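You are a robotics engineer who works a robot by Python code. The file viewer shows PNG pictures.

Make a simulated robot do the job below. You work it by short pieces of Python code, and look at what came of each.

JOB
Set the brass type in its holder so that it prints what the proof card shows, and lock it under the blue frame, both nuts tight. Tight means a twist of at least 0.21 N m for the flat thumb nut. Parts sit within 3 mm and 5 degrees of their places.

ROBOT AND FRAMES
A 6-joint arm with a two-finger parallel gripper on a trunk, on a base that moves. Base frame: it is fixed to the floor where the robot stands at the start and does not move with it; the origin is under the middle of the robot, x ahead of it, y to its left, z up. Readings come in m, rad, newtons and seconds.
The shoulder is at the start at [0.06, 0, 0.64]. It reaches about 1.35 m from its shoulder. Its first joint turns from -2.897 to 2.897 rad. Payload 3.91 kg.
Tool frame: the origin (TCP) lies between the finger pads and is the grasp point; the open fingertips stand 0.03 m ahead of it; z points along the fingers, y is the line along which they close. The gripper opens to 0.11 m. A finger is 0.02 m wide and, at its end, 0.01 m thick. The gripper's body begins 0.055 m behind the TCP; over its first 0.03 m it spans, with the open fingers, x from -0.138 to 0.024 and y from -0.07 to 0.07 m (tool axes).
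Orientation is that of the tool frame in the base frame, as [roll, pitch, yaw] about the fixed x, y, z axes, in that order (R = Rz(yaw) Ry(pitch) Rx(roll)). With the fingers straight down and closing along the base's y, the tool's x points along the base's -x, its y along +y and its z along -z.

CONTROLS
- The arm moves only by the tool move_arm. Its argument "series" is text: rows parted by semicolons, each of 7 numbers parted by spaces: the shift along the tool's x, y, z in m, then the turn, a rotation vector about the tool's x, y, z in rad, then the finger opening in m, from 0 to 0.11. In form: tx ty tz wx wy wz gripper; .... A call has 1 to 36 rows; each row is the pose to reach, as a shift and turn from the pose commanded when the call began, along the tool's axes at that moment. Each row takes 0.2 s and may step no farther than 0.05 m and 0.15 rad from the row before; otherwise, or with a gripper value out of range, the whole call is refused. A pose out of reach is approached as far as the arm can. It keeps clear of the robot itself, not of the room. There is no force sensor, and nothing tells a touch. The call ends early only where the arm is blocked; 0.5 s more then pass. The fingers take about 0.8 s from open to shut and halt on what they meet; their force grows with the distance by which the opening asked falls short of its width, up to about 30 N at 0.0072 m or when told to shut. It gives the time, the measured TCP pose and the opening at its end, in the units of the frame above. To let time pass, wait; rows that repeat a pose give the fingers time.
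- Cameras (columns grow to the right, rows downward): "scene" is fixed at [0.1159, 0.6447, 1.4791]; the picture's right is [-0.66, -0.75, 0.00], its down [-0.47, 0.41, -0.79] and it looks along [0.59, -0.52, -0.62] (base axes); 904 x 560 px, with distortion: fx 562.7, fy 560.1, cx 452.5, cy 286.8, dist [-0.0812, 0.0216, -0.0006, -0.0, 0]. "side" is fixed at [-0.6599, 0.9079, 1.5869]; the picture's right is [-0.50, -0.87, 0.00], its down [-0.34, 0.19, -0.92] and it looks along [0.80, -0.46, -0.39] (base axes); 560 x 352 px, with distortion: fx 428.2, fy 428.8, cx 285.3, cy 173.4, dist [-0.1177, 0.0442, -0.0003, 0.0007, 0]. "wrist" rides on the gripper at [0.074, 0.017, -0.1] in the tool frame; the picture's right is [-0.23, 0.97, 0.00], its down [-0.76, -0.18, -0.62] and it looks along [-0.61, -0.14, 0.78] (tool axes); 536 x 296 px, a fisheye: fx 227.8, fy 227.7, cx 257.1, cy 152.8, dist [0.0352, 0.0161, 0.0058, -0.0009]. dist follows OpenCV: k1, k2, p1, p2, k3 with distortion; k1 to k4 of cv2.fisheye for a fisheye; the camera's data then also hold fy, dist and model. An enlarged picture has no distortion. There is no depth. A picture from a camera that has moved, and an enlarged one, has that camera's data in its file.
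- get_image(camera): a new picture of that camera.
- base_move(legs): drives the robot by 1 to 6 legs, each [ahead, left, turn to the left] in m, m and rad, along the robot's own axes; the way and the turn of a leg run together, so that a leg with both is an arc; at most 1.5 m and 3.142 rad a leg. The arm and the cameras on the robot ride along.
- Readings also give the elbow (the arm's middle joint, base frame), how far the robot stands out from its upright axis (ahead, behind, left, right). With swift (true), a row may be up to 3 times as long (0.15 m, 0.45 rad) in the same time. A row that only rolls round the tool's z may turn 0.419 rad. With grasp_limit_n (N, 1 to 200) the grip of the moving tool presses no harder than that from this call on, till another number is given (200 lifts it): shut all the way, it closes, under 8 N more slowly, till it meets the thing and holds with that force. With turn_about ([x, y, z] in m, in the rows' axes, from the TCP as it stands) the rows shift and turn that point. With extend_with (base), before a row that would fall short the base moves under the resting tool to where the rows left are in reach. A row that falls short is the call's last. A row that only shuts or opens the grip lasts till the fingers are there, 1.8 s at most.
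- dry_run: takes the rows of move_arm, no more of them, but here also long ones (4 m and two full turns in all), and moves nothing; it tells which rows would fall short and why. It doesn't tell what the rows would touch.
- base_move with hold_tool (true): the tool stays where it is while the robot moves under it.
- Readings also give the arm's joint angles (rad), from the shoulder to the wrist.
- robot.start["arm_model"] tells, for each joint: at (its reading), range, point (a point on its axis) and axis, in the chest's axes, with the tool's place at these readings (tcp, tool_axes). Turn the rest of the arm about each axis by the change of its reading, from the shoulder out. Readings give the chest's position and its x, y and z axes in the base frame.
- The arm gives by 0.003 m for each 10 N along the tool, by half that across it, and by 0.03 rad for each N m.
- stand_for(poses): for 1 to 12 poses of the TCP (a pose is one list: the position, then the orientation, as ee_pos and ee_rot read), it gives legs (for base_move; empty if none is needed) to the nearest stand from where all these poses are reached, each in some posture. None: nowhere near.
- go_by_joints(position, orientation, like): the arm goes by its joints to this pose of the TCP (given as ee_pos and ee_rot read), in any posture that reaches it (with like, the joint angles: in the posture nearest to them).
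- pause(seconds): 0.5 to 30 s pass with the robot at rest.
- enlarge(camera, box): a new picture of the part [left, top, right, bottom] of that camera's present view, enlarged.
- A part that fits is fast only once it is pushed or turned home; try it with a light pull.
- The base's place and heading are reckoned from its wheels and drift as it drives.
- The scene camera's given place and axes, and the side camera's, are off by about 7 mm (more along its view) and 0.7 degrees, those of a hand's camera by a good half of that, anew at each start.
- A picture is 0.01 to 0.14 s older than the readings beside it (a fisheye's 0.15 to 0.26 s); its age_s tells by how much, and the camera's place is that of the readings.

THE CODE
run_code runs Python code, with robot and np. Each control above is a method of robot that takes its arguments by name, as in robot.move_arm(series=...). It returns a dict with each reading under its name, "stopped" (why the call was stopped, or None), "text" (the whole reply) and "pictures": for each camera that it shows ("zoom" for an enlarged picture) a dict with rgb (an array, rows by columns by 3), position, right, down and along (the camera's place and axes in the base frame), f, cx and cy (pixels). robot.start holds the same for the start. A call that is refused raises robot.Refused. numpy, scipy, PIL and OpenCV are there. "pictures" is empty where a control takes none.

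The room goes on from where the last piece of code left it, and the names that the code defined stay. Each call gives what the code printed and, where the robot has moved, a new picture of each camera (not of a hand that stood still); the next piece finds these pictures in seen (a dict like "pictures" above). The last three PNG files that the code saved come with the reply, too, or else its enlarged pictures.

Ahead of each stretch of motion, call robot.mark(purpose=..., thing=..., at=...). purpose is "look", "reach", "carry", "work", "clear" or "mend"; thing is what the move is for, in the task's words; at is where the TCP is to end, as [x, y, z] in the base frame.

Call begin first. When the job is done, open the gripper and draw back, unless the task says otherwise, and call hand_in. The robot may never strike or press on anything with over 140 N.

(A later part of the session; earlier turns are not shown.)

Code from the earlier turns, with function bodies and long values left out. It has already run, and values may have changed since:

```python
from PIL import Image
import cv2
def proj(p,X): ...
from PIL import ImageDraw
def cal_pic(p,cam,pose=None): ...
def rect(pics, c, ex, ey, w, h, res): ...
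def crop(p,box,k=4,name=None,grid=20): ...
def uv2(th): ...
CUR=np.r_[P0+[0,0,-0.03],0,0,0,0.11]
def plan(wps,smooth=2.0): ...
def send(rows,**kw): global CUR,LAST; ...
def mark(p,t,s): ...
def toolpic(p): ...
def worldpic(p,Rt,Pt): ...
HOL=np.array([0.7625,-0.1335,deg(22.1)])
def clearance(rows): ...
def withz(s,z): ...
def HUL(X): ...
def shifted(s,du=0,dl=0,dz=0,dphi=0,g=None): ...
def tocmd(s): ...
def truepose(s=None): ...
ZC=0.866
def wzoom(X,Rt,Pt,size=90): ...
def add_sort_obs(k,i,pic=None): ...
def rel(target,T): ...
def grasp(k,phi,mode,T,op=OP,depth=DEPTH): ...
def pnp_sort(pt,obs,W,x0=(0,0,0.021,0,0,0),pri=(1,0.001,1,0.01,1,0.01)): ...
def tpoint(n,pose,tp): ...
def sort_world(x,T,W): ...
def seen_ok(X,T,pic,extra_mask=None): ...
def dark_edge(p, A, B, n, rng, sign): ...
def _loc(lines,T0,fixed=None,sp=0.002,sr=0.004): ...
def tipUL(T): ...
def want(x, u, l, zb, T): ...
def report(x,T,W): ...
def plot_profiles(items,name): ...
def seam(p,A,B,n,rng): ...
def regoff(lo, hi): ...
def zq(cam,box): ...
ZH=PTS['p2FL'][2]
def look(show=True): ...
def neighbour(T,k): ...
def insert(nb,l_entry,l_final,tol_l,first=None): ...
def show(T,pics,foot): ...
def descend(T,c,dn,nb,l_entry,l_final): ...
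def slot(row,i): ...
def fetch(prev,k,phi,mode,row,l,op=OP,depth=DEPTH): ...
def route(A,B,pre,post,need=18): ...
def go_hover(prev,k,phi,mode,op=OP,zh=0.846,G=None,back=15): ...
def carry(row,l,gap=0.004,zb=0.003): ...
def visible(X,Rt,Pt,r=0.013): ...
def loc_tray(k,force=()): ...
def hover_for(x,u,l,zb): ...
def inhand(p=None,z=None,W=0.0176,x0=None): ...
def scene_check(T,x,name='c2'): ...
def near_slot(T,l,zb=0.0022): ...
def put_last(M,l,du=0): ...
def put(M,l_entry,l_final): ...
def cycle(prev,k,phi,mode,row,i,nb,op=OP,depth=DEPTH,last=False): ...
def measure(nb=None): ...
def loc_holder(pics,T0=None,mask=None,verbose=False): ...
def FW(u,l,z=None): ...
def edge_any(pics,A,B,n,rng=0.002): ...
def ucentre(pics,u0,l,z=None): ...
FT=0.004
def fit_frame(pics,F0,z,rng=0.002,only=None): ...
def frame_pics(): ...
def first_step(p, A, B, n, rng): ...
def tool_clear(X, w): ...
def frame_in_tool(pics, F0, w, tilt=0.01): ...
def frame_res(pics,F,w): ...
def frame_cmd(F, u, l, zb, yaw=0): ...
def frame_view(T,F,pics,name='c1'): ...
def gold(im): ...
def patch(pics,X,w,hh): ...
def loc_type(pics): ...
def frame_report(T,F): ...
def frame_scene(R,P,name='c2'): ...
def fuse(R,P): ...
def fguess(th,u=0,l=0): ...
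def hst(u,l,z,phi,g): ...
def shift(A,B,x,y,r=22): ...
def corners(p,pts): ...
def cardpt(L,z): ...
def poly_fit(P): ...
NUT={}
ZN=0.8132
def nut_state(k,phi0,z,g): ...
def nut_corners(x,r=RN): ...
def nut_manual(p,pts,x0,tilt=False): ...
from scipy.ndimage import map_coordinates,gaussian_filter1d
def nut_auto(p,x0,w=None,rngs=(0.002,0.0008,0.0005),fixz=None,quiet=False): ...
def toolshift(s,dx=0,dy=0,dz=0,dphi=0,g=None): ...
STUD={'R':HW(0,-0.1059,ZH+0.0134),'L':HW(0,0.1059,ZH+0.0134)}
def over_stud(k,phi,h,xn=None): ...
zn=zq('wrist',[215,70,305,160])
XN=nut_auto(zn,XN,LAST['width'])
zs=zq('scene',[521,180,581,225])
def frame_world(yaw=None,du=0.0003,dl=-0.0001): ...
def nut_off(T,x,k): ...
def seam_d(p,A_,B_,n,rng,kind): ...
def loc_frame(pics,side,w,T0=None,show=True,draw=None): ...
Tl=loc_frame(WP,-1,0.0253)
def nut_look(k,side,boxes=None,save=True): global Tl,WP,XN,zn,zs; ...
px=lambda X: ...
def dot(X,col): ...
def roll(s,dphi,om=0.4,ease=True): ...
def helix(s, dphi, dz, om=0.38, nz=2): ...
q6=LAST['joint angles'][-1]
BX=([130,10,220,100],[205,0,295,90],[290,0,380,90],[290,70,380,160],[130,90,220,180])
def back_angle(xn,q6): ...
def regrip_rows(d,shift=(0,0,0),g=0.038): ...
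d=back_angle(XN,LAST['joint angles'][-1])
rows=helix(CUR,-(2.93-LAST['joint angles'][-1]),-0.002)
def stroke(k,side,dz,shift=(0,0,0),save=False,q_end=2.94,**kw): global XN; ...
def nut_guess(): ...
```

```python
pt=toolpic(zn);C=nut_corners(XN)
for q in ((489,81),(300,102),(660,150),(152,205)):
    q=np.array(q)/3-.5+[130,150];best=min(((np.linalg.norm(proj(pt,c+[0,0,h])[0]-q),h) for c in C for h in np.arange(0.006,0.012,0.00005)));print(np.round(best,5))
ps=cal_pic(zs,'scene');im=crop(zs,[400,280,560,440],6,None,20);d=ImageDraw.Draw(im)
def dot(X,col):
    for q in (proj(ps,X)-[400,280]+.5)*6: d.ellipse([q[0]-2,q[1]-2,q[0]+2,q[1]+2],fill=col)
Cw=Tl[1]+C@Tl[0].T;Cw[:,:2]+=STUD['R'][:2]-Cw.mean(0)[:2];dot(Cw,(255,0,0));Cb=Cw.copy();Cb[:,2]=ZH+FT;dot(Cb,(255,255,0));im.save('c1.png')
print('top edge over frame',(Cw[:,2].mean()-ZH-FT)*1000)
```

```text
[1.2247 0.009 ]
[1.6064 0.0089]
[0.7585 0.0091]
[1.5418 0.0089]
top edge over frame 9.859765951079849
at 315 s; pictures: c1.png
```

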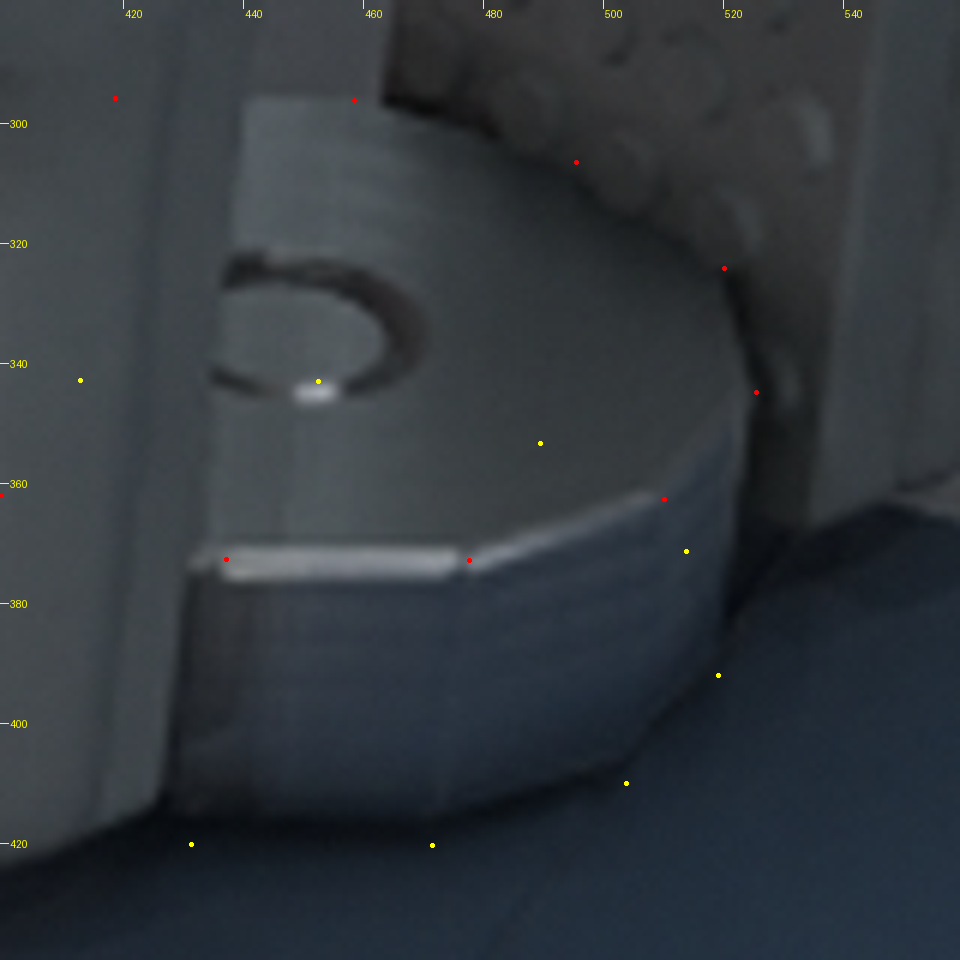

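```python
RINGS=[]
def ring_view(k):
    global RINGS
    p=zq('wrist',[240,100,282,142]);R,P=Tl;X=P+R@(XN[:3]-[0,0,0.0005]);a,b=uv2(HOL[2])
    im=Image.fromarray(rect([worldpic(p,R,P),worldpic(zn,R,P)][::-1],X,-b,-a,0.030,0.030,0.00006));ImageDraw.Draw(im).text((4,4),f'phi {np.degrees(CUR[3]):.0f} w {LAST["width"]}',fill=(255,255,0))
    RINGS.append(np.array(im));Image.fromarray(np.hstack(RINGS[-3:])).save('c3.png')
    t=np.degrees(np.arctan2(*(R@[np.cos(XN[3]),np.sin(XN[3]),0])[1::-1]));print('nut corner heading mod 30:',round(t%30,1))
ring_view('R')
d=back_angle(XN,LAST['joint angles'][-1]);rows=regrip_rows(d)
mark('work','flat thumb nut',rows[-1]);send(rows,grasp_limit_n=200)
XN=nut_guess();nut_look('R',-1,save=False);ring_view('R')
rows=roll(CUR,-np.radians(125),0.3);send(rows)
XN=nut_guess();nut_look('R',-1,boxes=BX);ring_view('R')
```

```text
nut corner heading mod 30: 3.7
t=319.5 n=18 err mm [-0.3  0.7  1. ] mrad [ 2.9  2.  -1.7] w=0.0262 q6=-2.731 stop=None
nut in tool mm [ 0.01 -0.01 22.69] corner deg 16.2 n 12 mad mm 0.034
  loc mrad/mm [ 2.07 -0.58  0.83  0.52  0.19  1.06] res [-0.  -0.  -0.   0.3  0.1 -0.1 -0.1 -0.1 -0.1 -0.1  0.2  0.   0.   0.  -0.  -0.6 -0.3  0.2  0.2  0.2  0.4] 
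nut top - stud top: u,l,z mm [ 0.3  -0.26  0.38]
tips over frame mm 2.46 TCP u,l [   0.29 -106.15]
nut corner heading mod 30: 3.1
t=321.8 n=9 err mm [-1.   1.2  1.1] mrad [ 0.8  6.  -1.1] w=0.025 q6=-0.548 stop=None
nut in tool mm [ 0.49  0.18 21.22] corner deg 8.4 n 11 mad mm 0.019
  loc mrad/mm [-1.35  1.91 22.74  0.51 -0.09  0.12] res [ 0.3  0.3  0.   0.1 -0.2 -0.2 -0.3 -0.3 -0.2 -0.5 -0.7 -1.  -0.2  3.3  3.1 -0.8 -0.6 -0.3 -0.  -0.  -0.   0.2  0.8] 
nut top - stud top: u,l,z mm [-0.36 -0.32  0.9 ]
tips over frame mm 1.52 TCP u,l [   0.08 -106.46]
nut corner heading mod 30: 7.1
at 322 s; pictures: scene, wrist, side, c1.png, c2.png, c3.png
```

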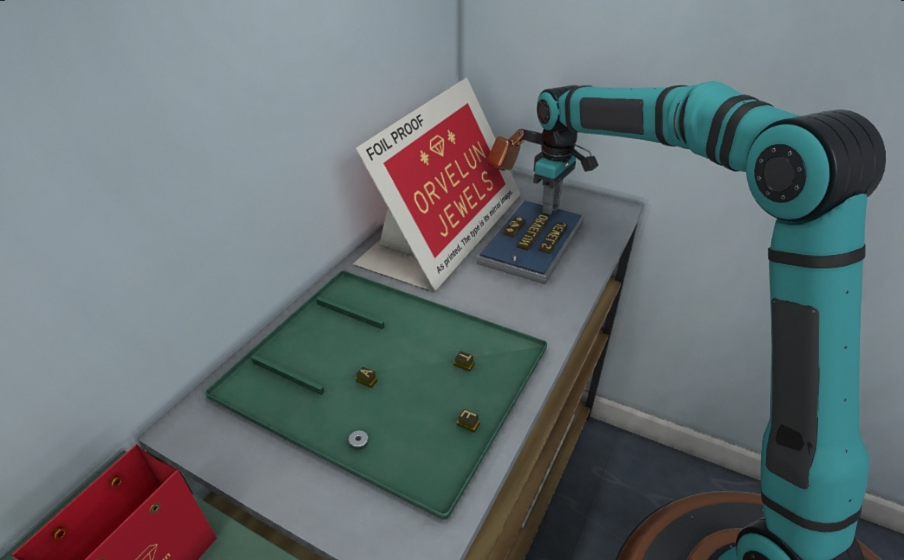

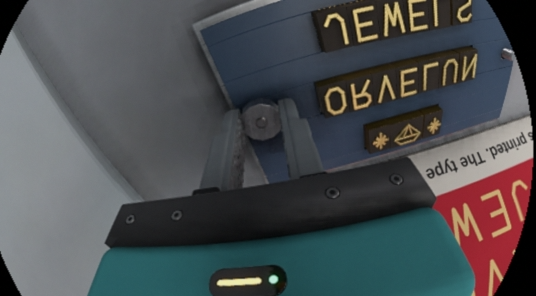

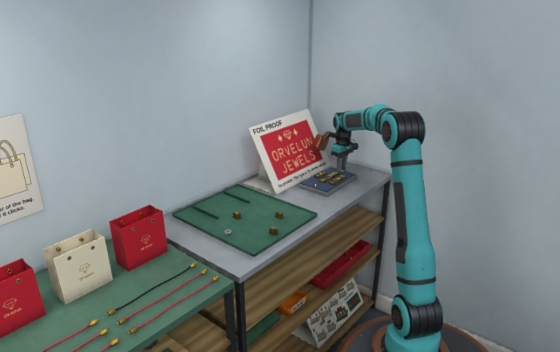

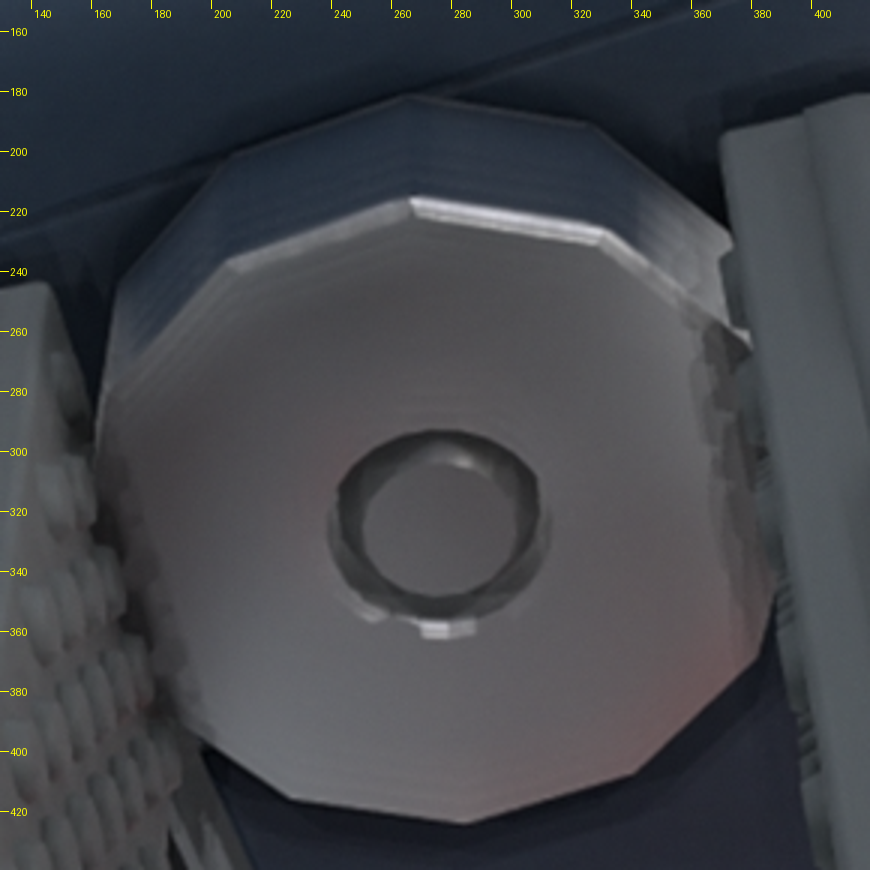

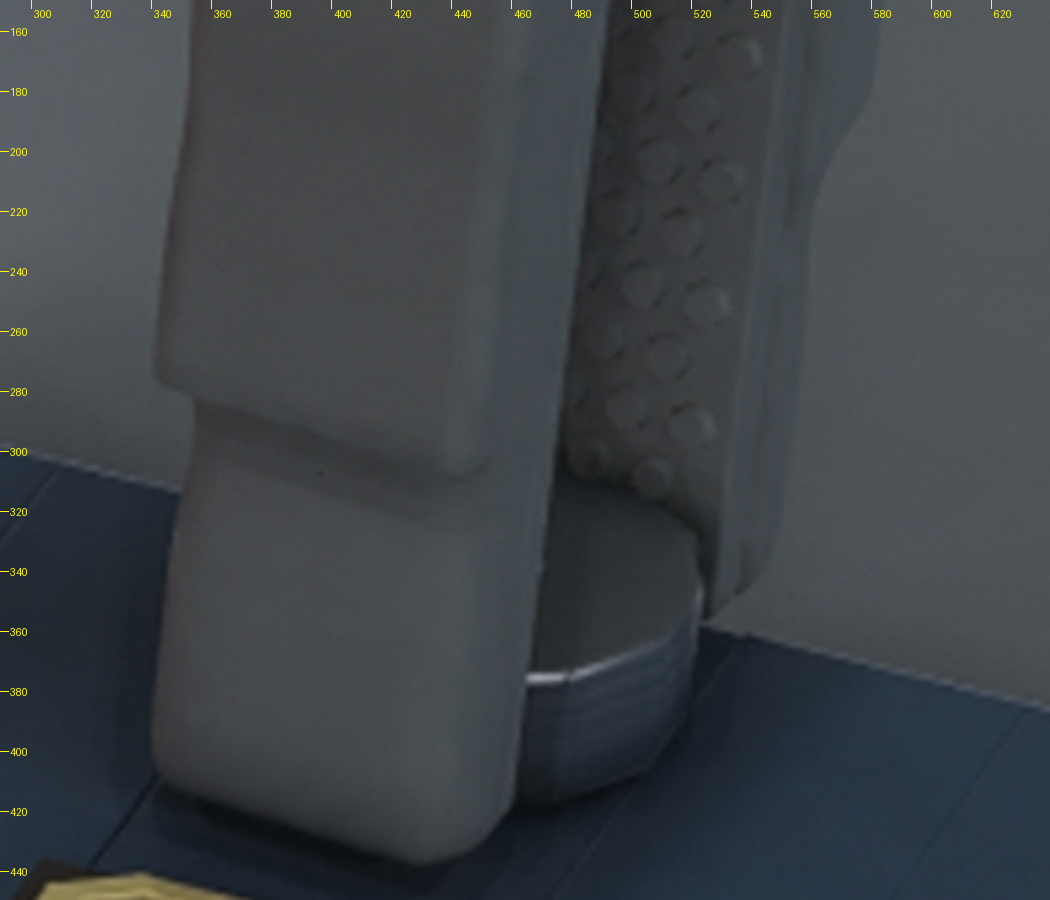

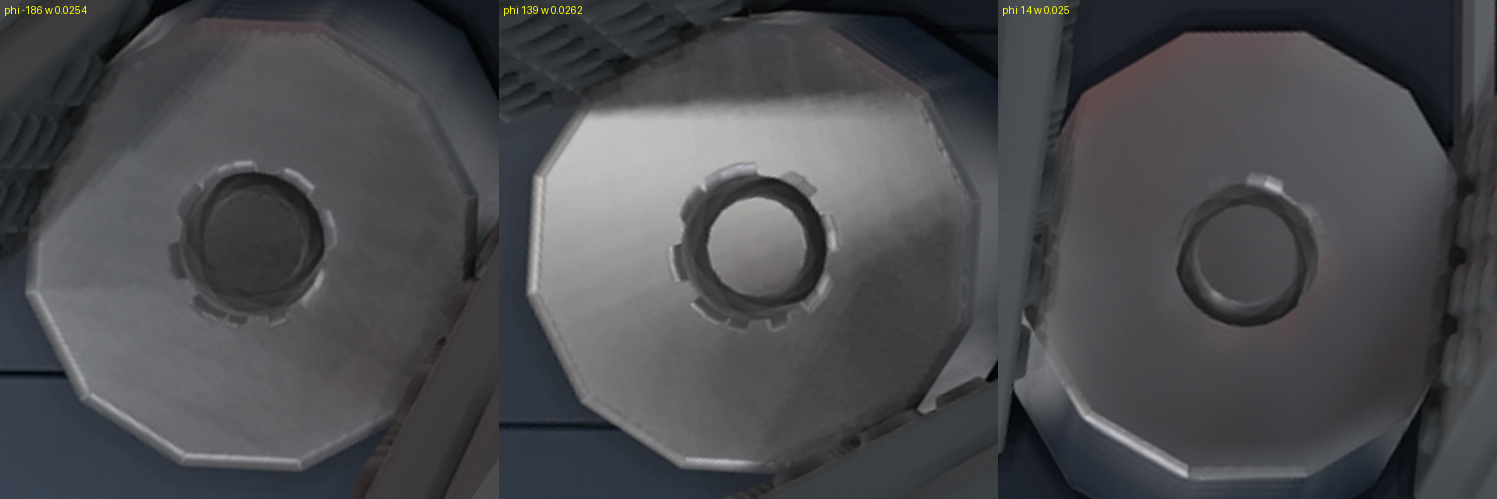

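```python
def ring_view(k):
    R,P=Tl;X=P+R@(XN[:3]-[0,0,0.0005]);a,b=uv2(HOL[2])
    A_=rect([worldpic(zn,R,P)],X,-b,-a,0.016,0.016,0.000033).astype(np.float32).mean(2)
    bg=cv2.GaussianBlur(A_,(0,0),25);E=np.clip(128+(np.log(A_+4)-np.log(bg+4))*420,0,255).astype(np.uint8)
    im=Image.fromarray(E).convert('RGB').resize((500,500));t=np.degrees(np.arctan2(*(R@[np.cos(XN[3]),np.sin(XN[3]),0])[1::-1]))
    ImageDraw.Draw(im).text((4,4),f'phi {np.degrees(CUR[3]):.0f} w {LAST["width"]} head {t%30:.1f}',fill=(255,255,0))
    RINGS.append(np.array(im));Image.fromarray(np.hstack([cv2.resize(r,(500,500)) for r in RINGS[-3:]])).save('c3.png');print('nut corner heading mod 30:',round(t%30,1))
RINGS.pop();ring_view('R')
rows=roll(CUR,-np.radians(75),0.25);mark('work','flat thumb nut',rows[-1]);send(rows)
XN=nut_guess();nut_look('R',-1,boxes=BX);ring_view('R')
```

```text
nut corner heading mod 30: 7.1
t=323.6 n=7 err mm [-0.8  1.6  0.8] mrad [ 5.6 -0.6 -9.2] w=0.025 q6=0.764 stop=None
nut in tool mm [ 0.48  0.21 21.29] corner deg 9.1 n 11 mad mm 0.034
  loc mrad/mm [ 2.54 -0.42  4.37  0.39  0.57  0.3 ] res [ 0.1 -0.2  0.  -0.2 -0.2 -0.2 -0.2 -0.2  0.1  0.   1.1  1.1  0.8 -0.5 -0.5 -0.8  0.3  0.   0.   0.3  0.3 -0.  -0.3 -0.3 -0.3 -0.2 -0.3  0.  -0.   0.3  0.3] 
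nut top - stud top: u,l,z mm [0.46 0.64 1.02]
tips over frame mm 1.7 TCP u,l [   0.31 -105.74]
nut corner heading mod 30: 20.3
at 324 s; pictures: scene, wrist, side, c1.png, c2.png, c3.png
```

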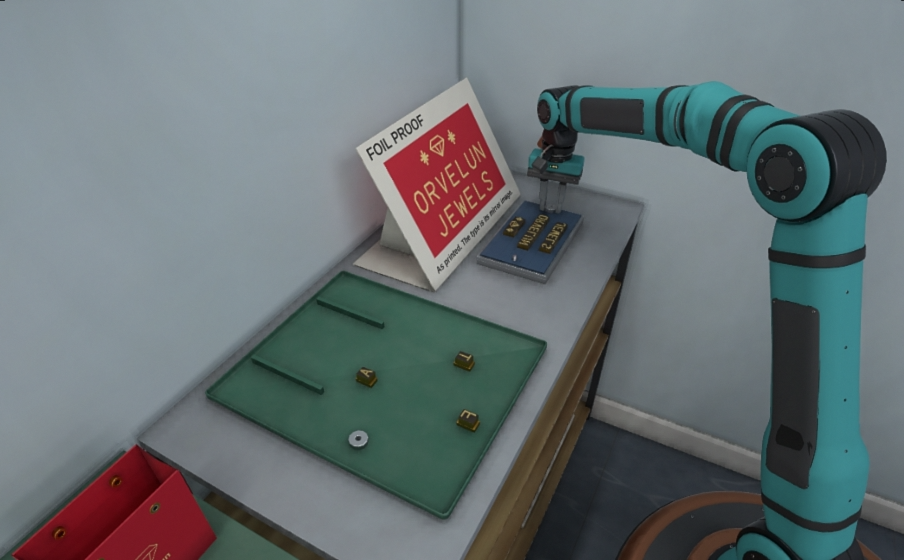

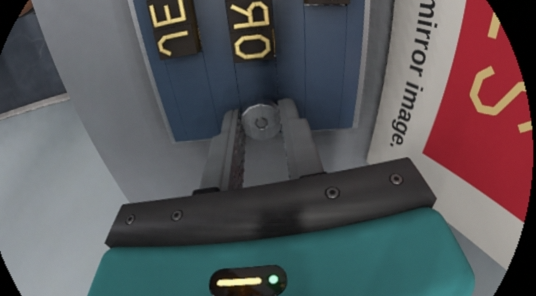

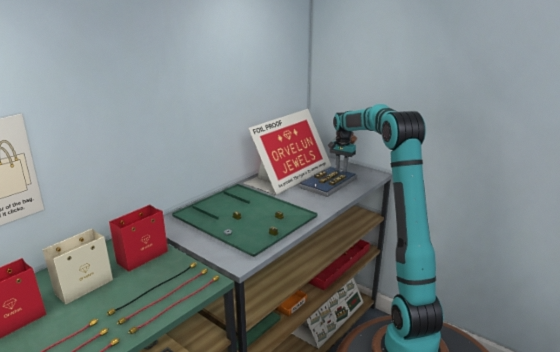

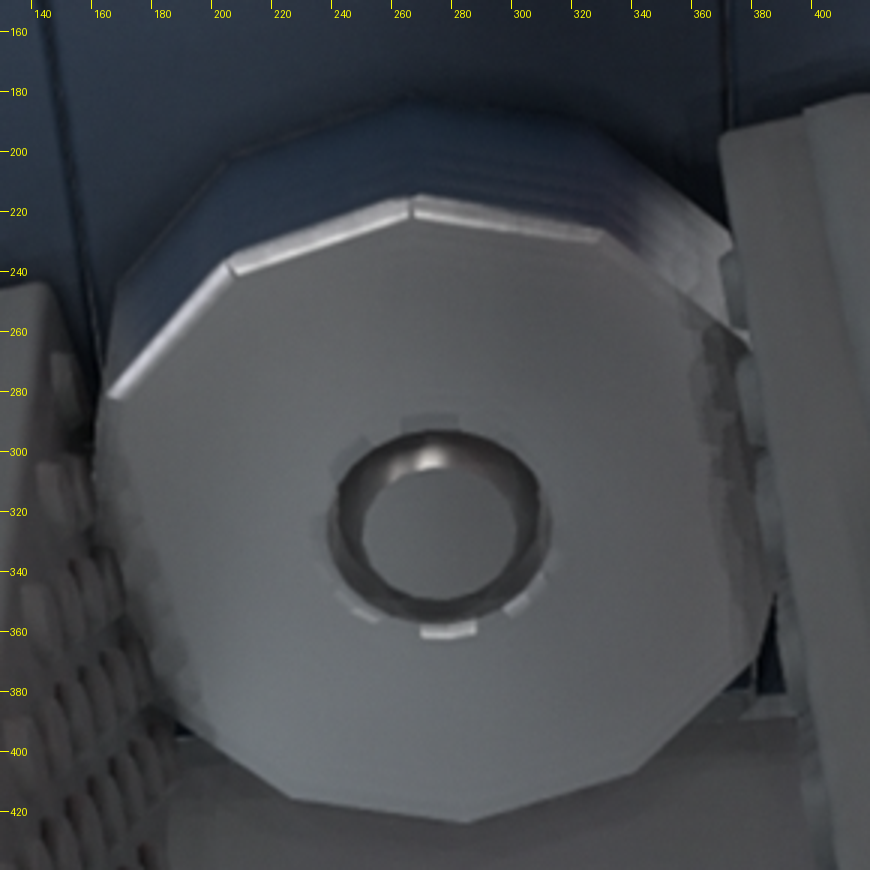

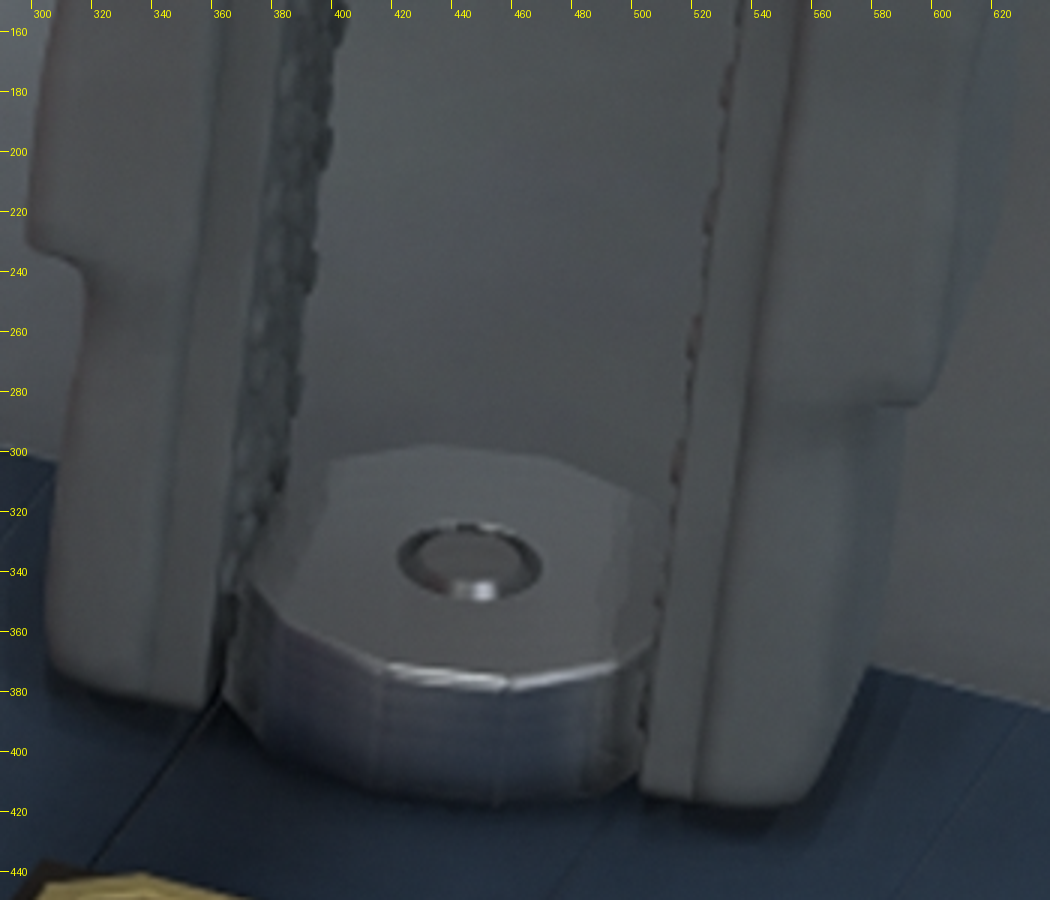

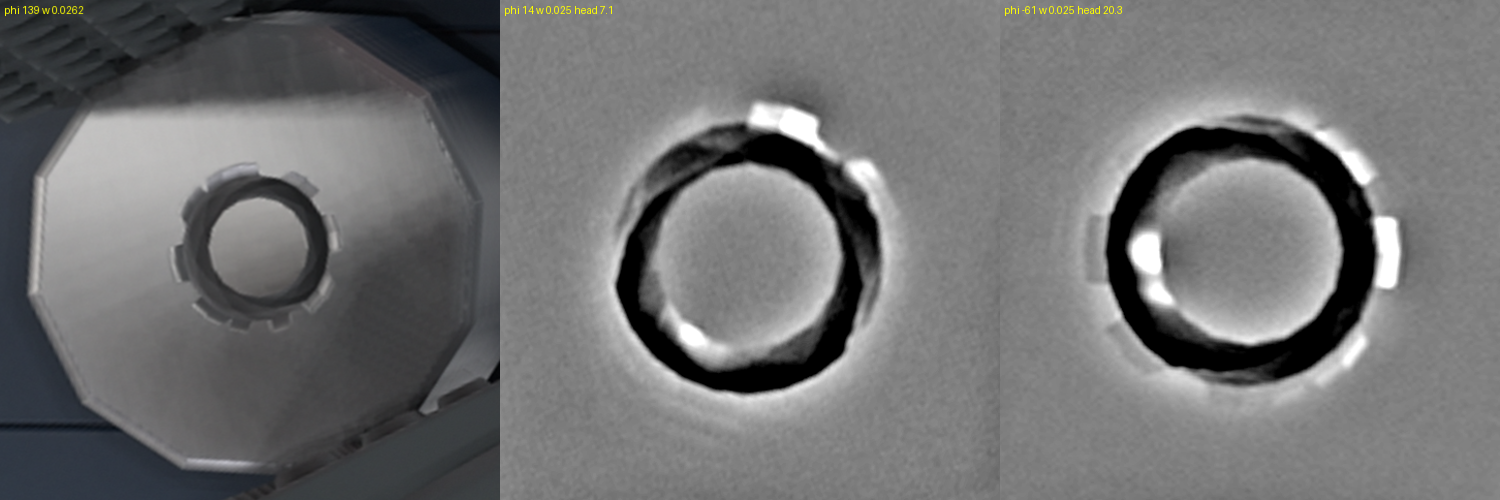

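```python
rows=roll(CUR,-(2.9-LAST['joint angles'][-1]),0.28);print(clearance(rows));mark('work','flat thumb nut',rows[-1]);send(rows)
XN=nut_guess();nut_look('R',-1,boxes=BX);ring_view('R')
```

```text
{'card': 61, 'back': 225, 'right': 20}
t=325.9 n=9 err mm [0.5 0.4 2. ] mrad [-4.1  4.6  4.8] w=0.0266 q6=2.89 stop=None
nut in tool mm [ 0.28  0.1  23.07] corner deg 9.5 n 12 mad mm 0.014
  loc mrad/mm [-0.98  1.22 32.01  0.3   0.39  0.68] res [ 0.3 -0.3  0.6  0.4  0.1 -0.1 -0.4 -0.7  0.9  0.4  0.2 -0.1 -0.4 -0.9 -1.  -0.5 -0.2  0.3  0.6  1.1] 
nut top - stud top: u,l,z mm [ 0.3  -0.25 -0.39]
tips over frame mm 2.08 TCP u,l [   0.08 -105.94]
nut corner heading mod 30: 19.1
at 326 s; pictures: scene, wrist, side, c1.png, c2.png, c3.png
```

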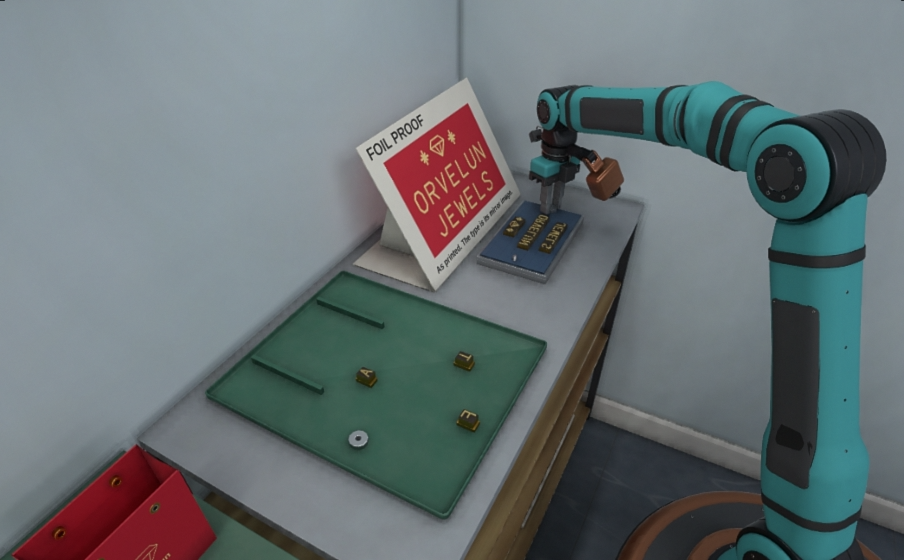

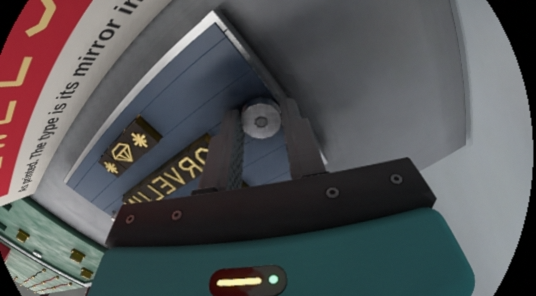

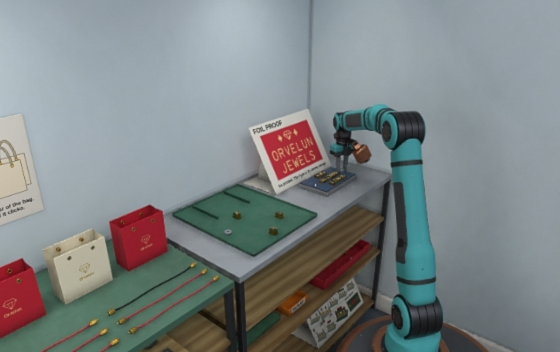

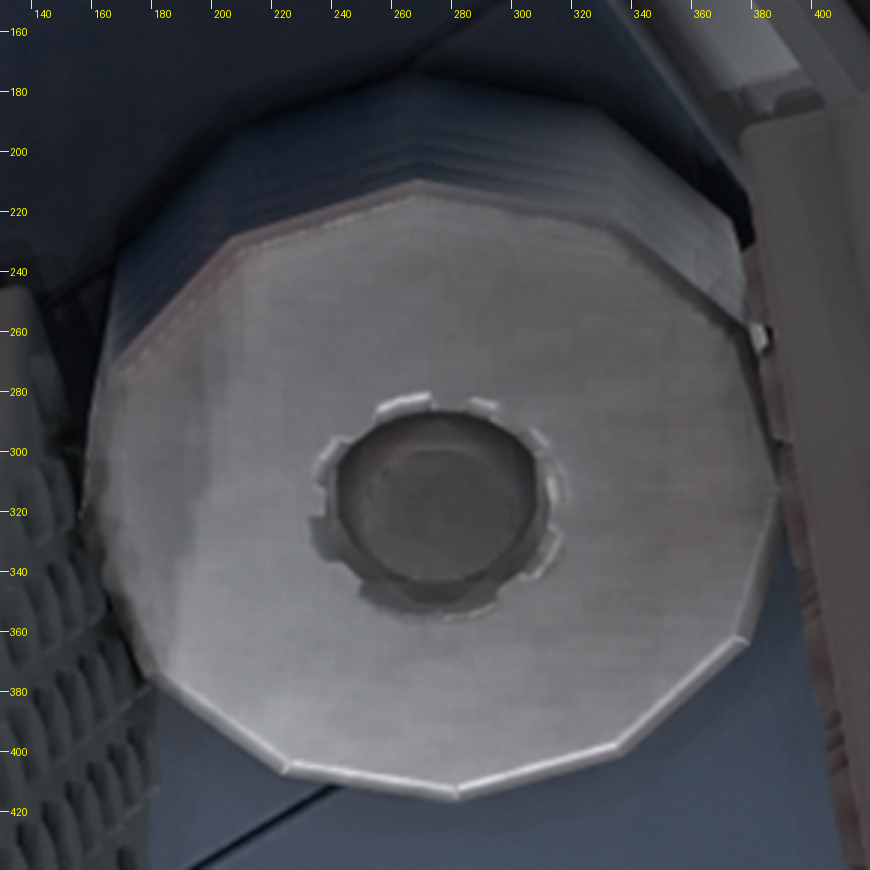

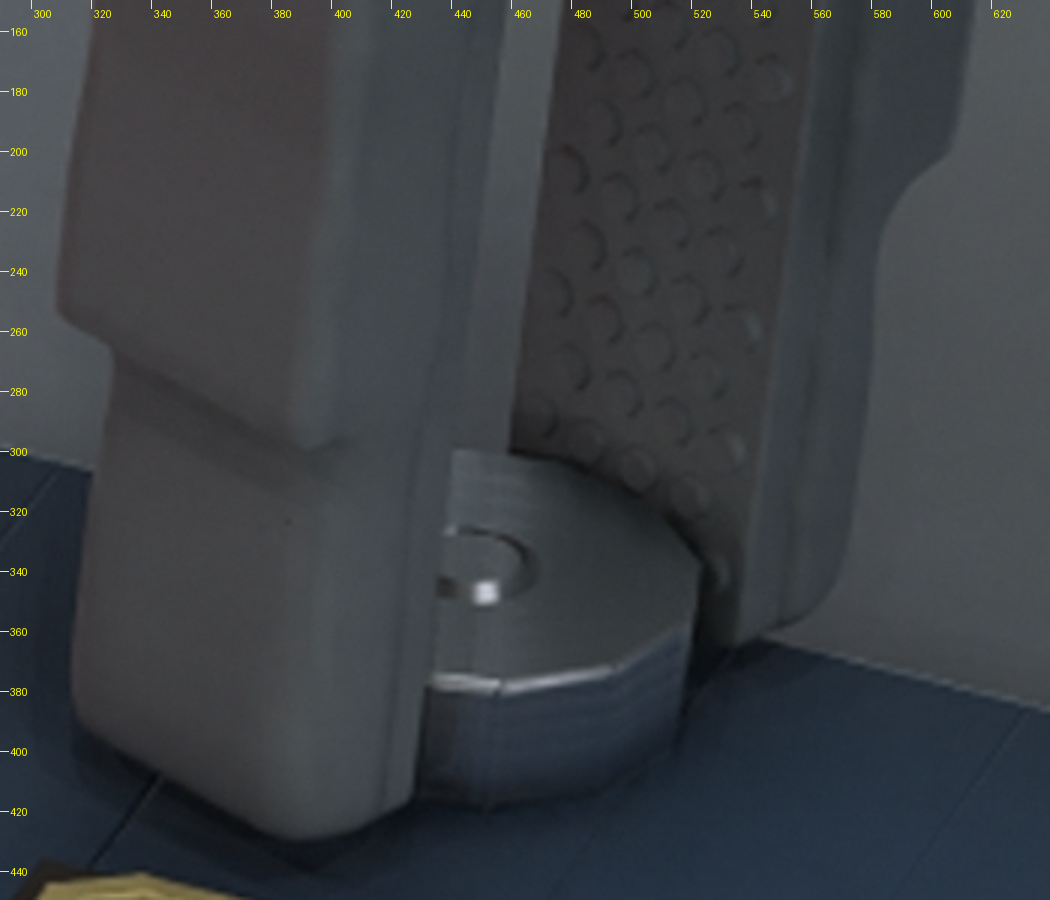

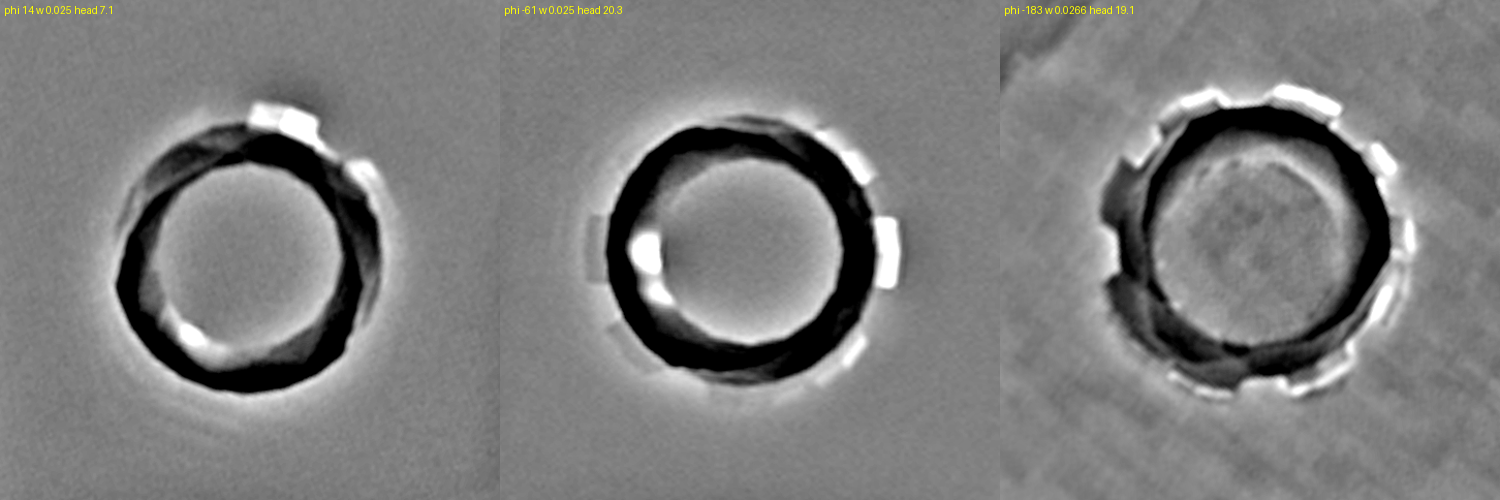

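```python
zs_b=zs;s=shifted(CUR,dz=0.003);mark('work','flat thumb nut',s);send([shifted(CUR,dz=0.0015),s])
XN=nut_guess();nut_look('R',-1,boxes=BX)
A=zs_b['rgb'].astype(np.float32).mean(2);B=zs['rgb'].astype(np.float32).mean(2)
for n,(x,y,r) in dict(nut=(470,378,14),finger=(385,420,16),O=(350,470,30),frame=(826,438,14)).items(): print(n,np.round(shift(A,B,x,y,r),2))
```

```text
t=326.3 n=2 err mm [ 0.6  0.4 -1. ] mrad [-2.9  7.5  4.8] w=0.0266 q6=2.894 stop=None
nut in tool mm [-0.14  0.05 23.21] corner deg 7.5 n 14 mad mm 0.007
  loc mrad/mm [-1.3   2.39  3.98  0.82  0.21 -2.28] res [-0.1 -0.1  0.   0.   0.   0.  -0.  -0.   0.1  0.1  0.1  0.1  0.1 -0.2 -0.2  0.   0.1  0.1  0.1  0.1] 
nut top - stud top: u,l,z mm [ 0.33 -0.39 -0.49]
tips over frame mm 2.12 TCP u,l [   0.47 -106.3 ]
nut [-0.08 -0.05  1.  ]
finger [-1.94 -1.19  1.  ]
O [-0.02  0.    1.  ]
frame [-0.03  0.03  1.  ]
at 326 s; pictures: scene, wrist, side, c1.png, c2.png
```

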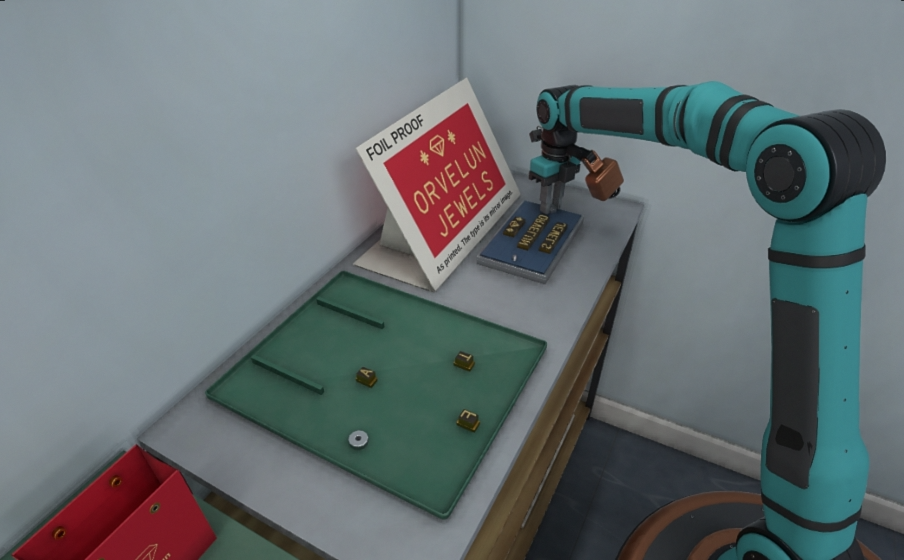

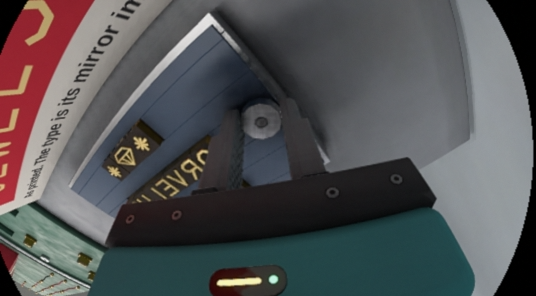

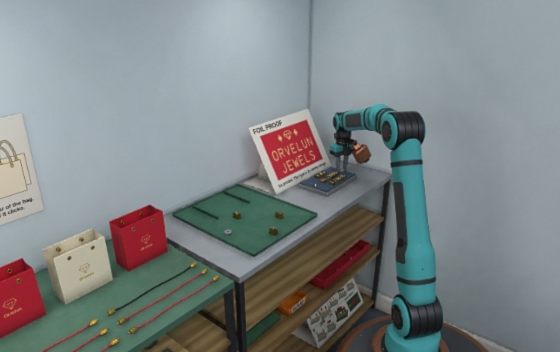

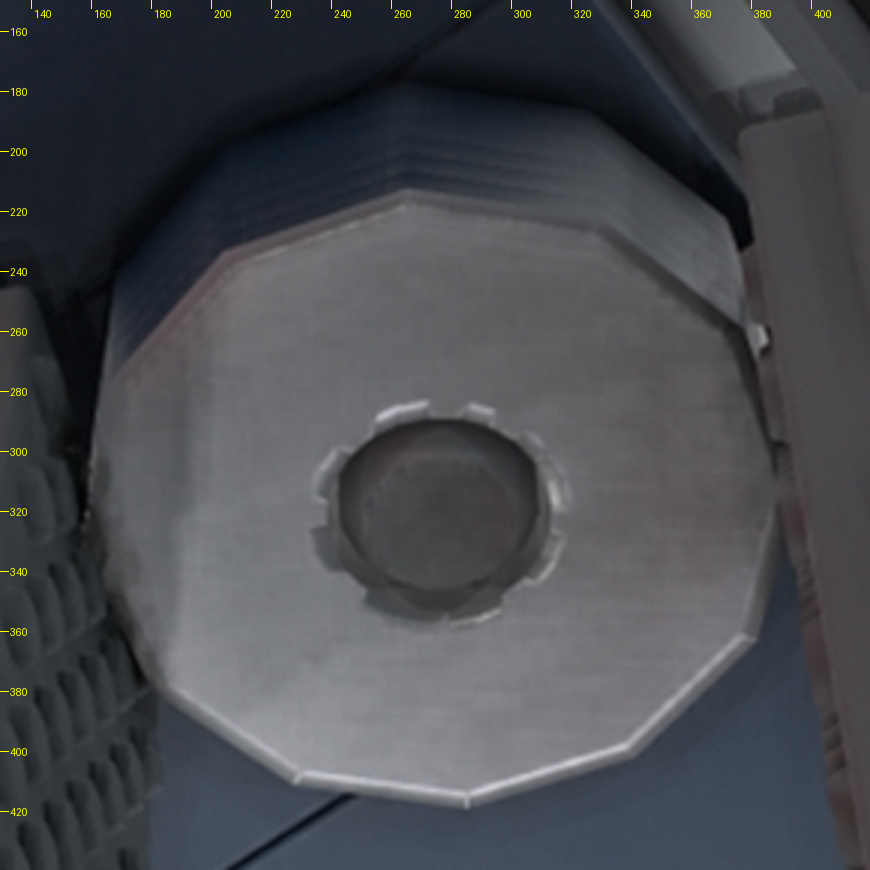

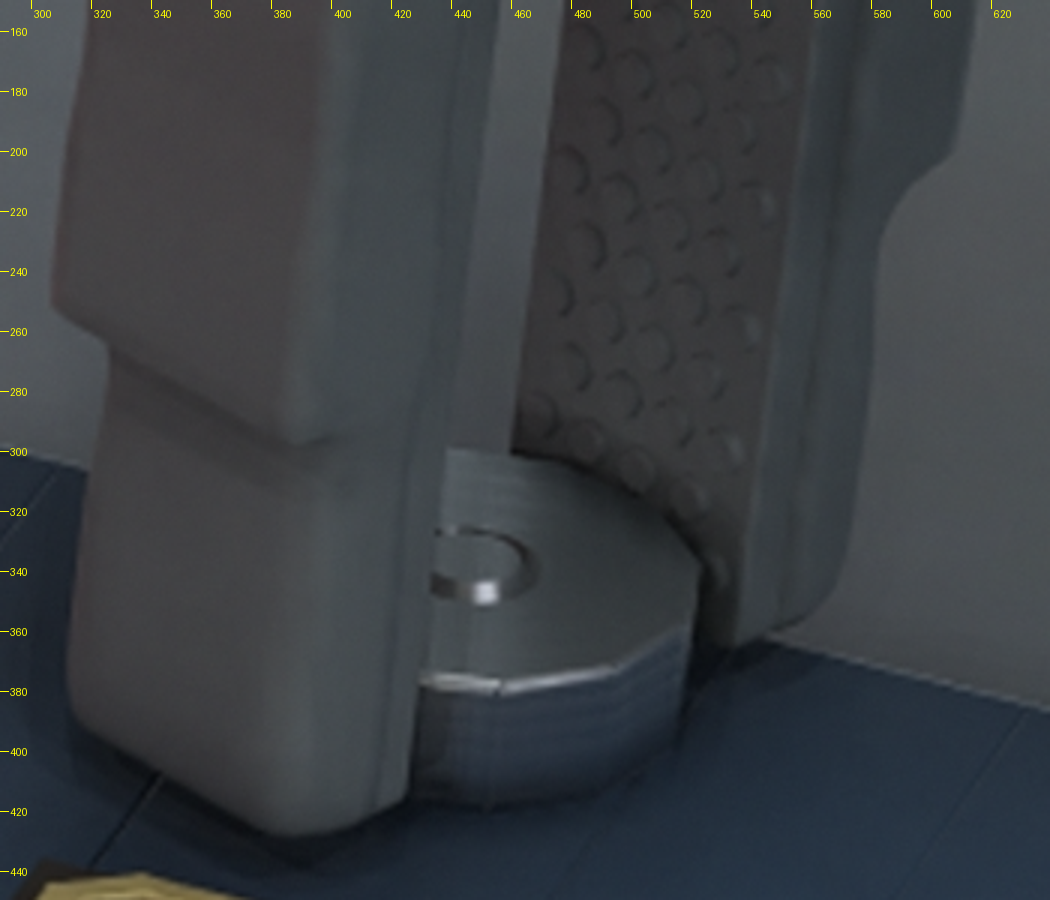

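```python
s0=shifted(CUR,g=0.040)
mark('clear','flat thumb nut',withz(s0,ZC))
tN=nut_state(2,np.radians(-15),ZN+0.012,0.046);sN=tocmd(tN);print(np.degrees([CUR[3],sN[3]]))
A_=shifted(withz(s0,ZC),du=-0.002,dl=0.012,dphi=0.2,g=0.046);B_=shifted(withz(sN,ZC),dphi=-0.1)
old=CUR.copy();CUR=s0.copy()
rows,c=route(A_,B_,[(shifted(s0,dz=0.014),0.012),(A_,0.03)],[(sN,0.02)])
CUR=old;rows=np.vstack([s0,rows])
az=np.arctan2(rows[:,1],rows[:,0]-0.06);print('q6',(az-rows[:,3]).round(2));print((HUL(rows[:6,:3])*1000).round(1))
send(rows[:1]);rows=rows[1:]
mark('reach','flat thumb nut',withz(sN,0.8055))
send(rows)
Tt=truepose();zn=wzoom(np.r_[NUT[2][0],ZN],*Tt);crop(zn,[0,0,536,536],2,'c1',50)
xa=nut_auto(zn,[0,0,0.0425,np.pi/12],0.046)
p=zq('scene',[455,190,605,284]);Image.fromarray(p['rgb']).save('c2.png')
```

```text
[-183.1381  -17.0389]
26 rows, bow 0 {'card': 71, 'back': 147, 'right': 92}
q6 [2.89 2.89 2.87 2.79 2.67 2.57 2.48 2.39 2.3  2.21 2.13 2.05 1.97 1.89 1.81 1.73 1.65 1.57 1.5  1.42 1.34 1.26 1.17 1.1  1.05 1.01 1.  ]
[[   0.3 -107.6    7.6]
 [   0.3 -107.6   10.7]
 [   0.1 -106.2   20.5]
 [  -0.7  -99.8   35. ]
 [  -0.6  -79.9   44.5]
 [   1.   -47.2   46.4]]
t=327.0 n=1 err mm [0.4 2.8 1.5] mrad [ 0.7 -2.7  2.8] w=0.0397 q6=2.892 stop=None
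t=333.3 n=26 err mm [-0.8  3.5 -0.5] mrad [ 3.1  2.7 -3.2] w=0.0456 q6=1.005 stop=None
nut in tool mm [-0.82 -1.44 41.52] corner deg 14.8 n 24 mad mm 0.016
at 333 s; pictures: scene, wrist, side, c1.png, c2.png
```

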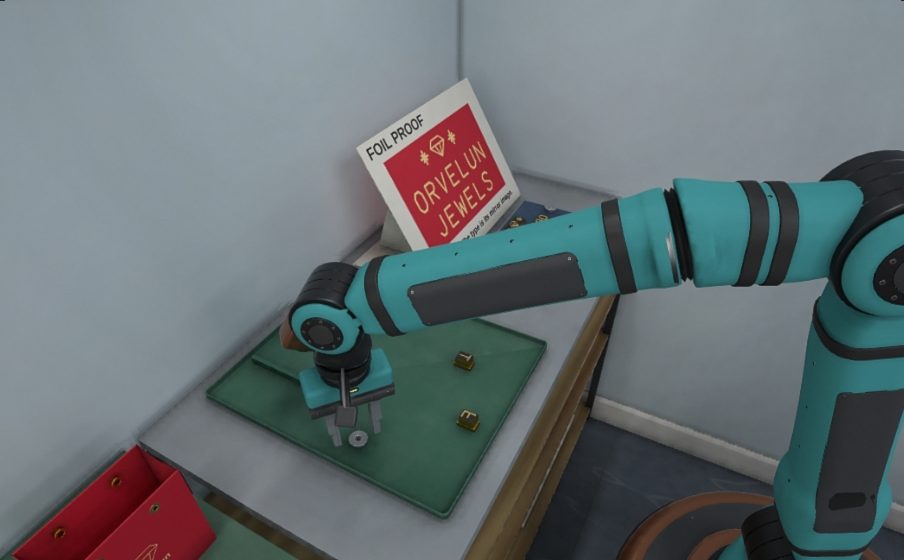

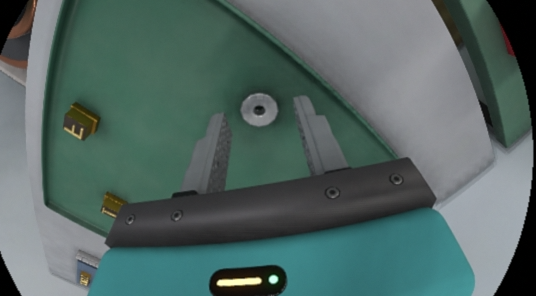

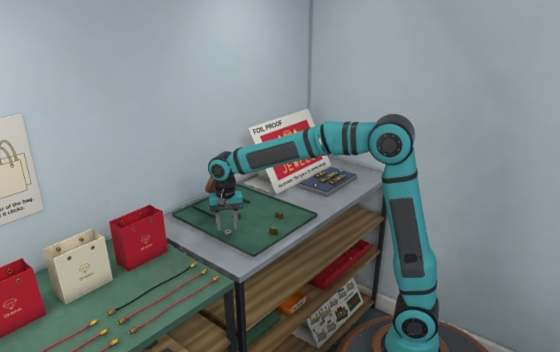

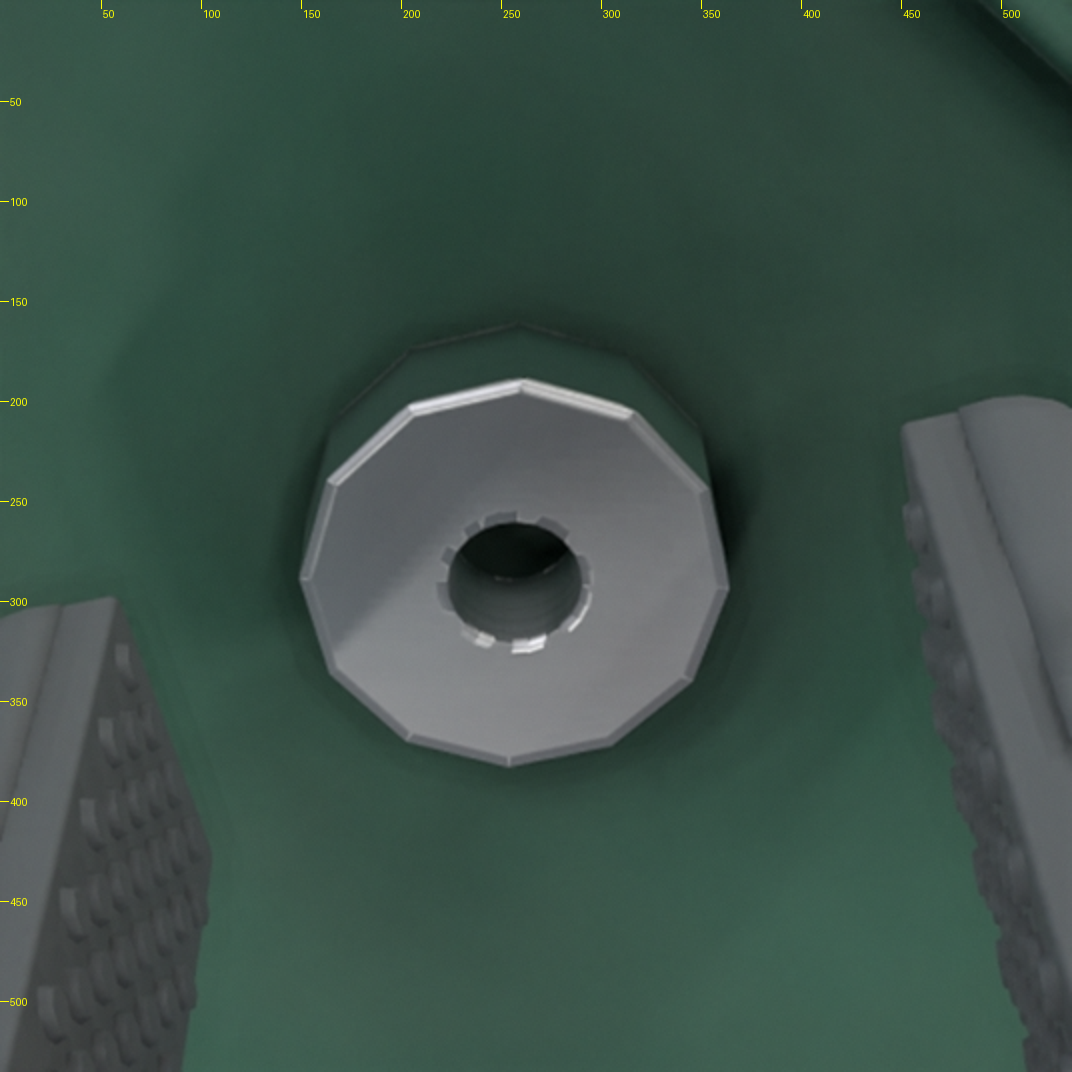

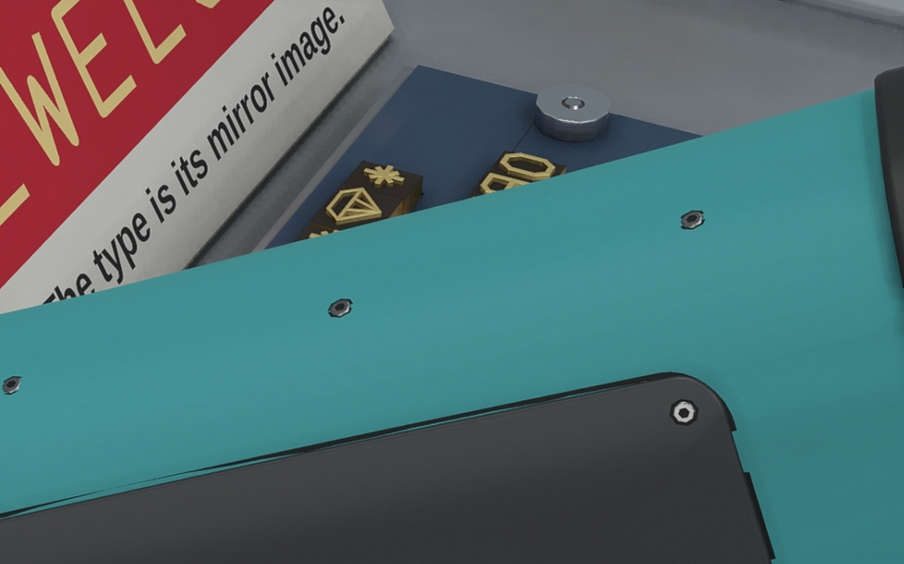

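```python
s=toolshift(CUR,-0.0008,-0.0013,-0.0190,g=0.040)
mark('reach','flat thumb nut',s)
rows=plan([(s,0.009)],1.5);sc=s.copy();sc[6]=0
send(np.vstack([rows,s,sc]),grasp_limit_n=20)
zn=zq('wrist',[215,70,305,160]);crop(zn,[130,150,420,440],3,'c1',20)
XN=nut_auto(zn,nut_guess(),LAST['width'])
```

```text
t=335.4 n=6 err mm [0.4 1.7 2.9] mrad [-0.3  5.8 -1.2] w=0.0252 q6=1.0 stop=None
nut in tool mm [ 8.18 -2.87 -3.88] corner deg 15.6 n 7 mad mm 0.034
at 335 s; pictures: scene, wrist, side, c1.png
```

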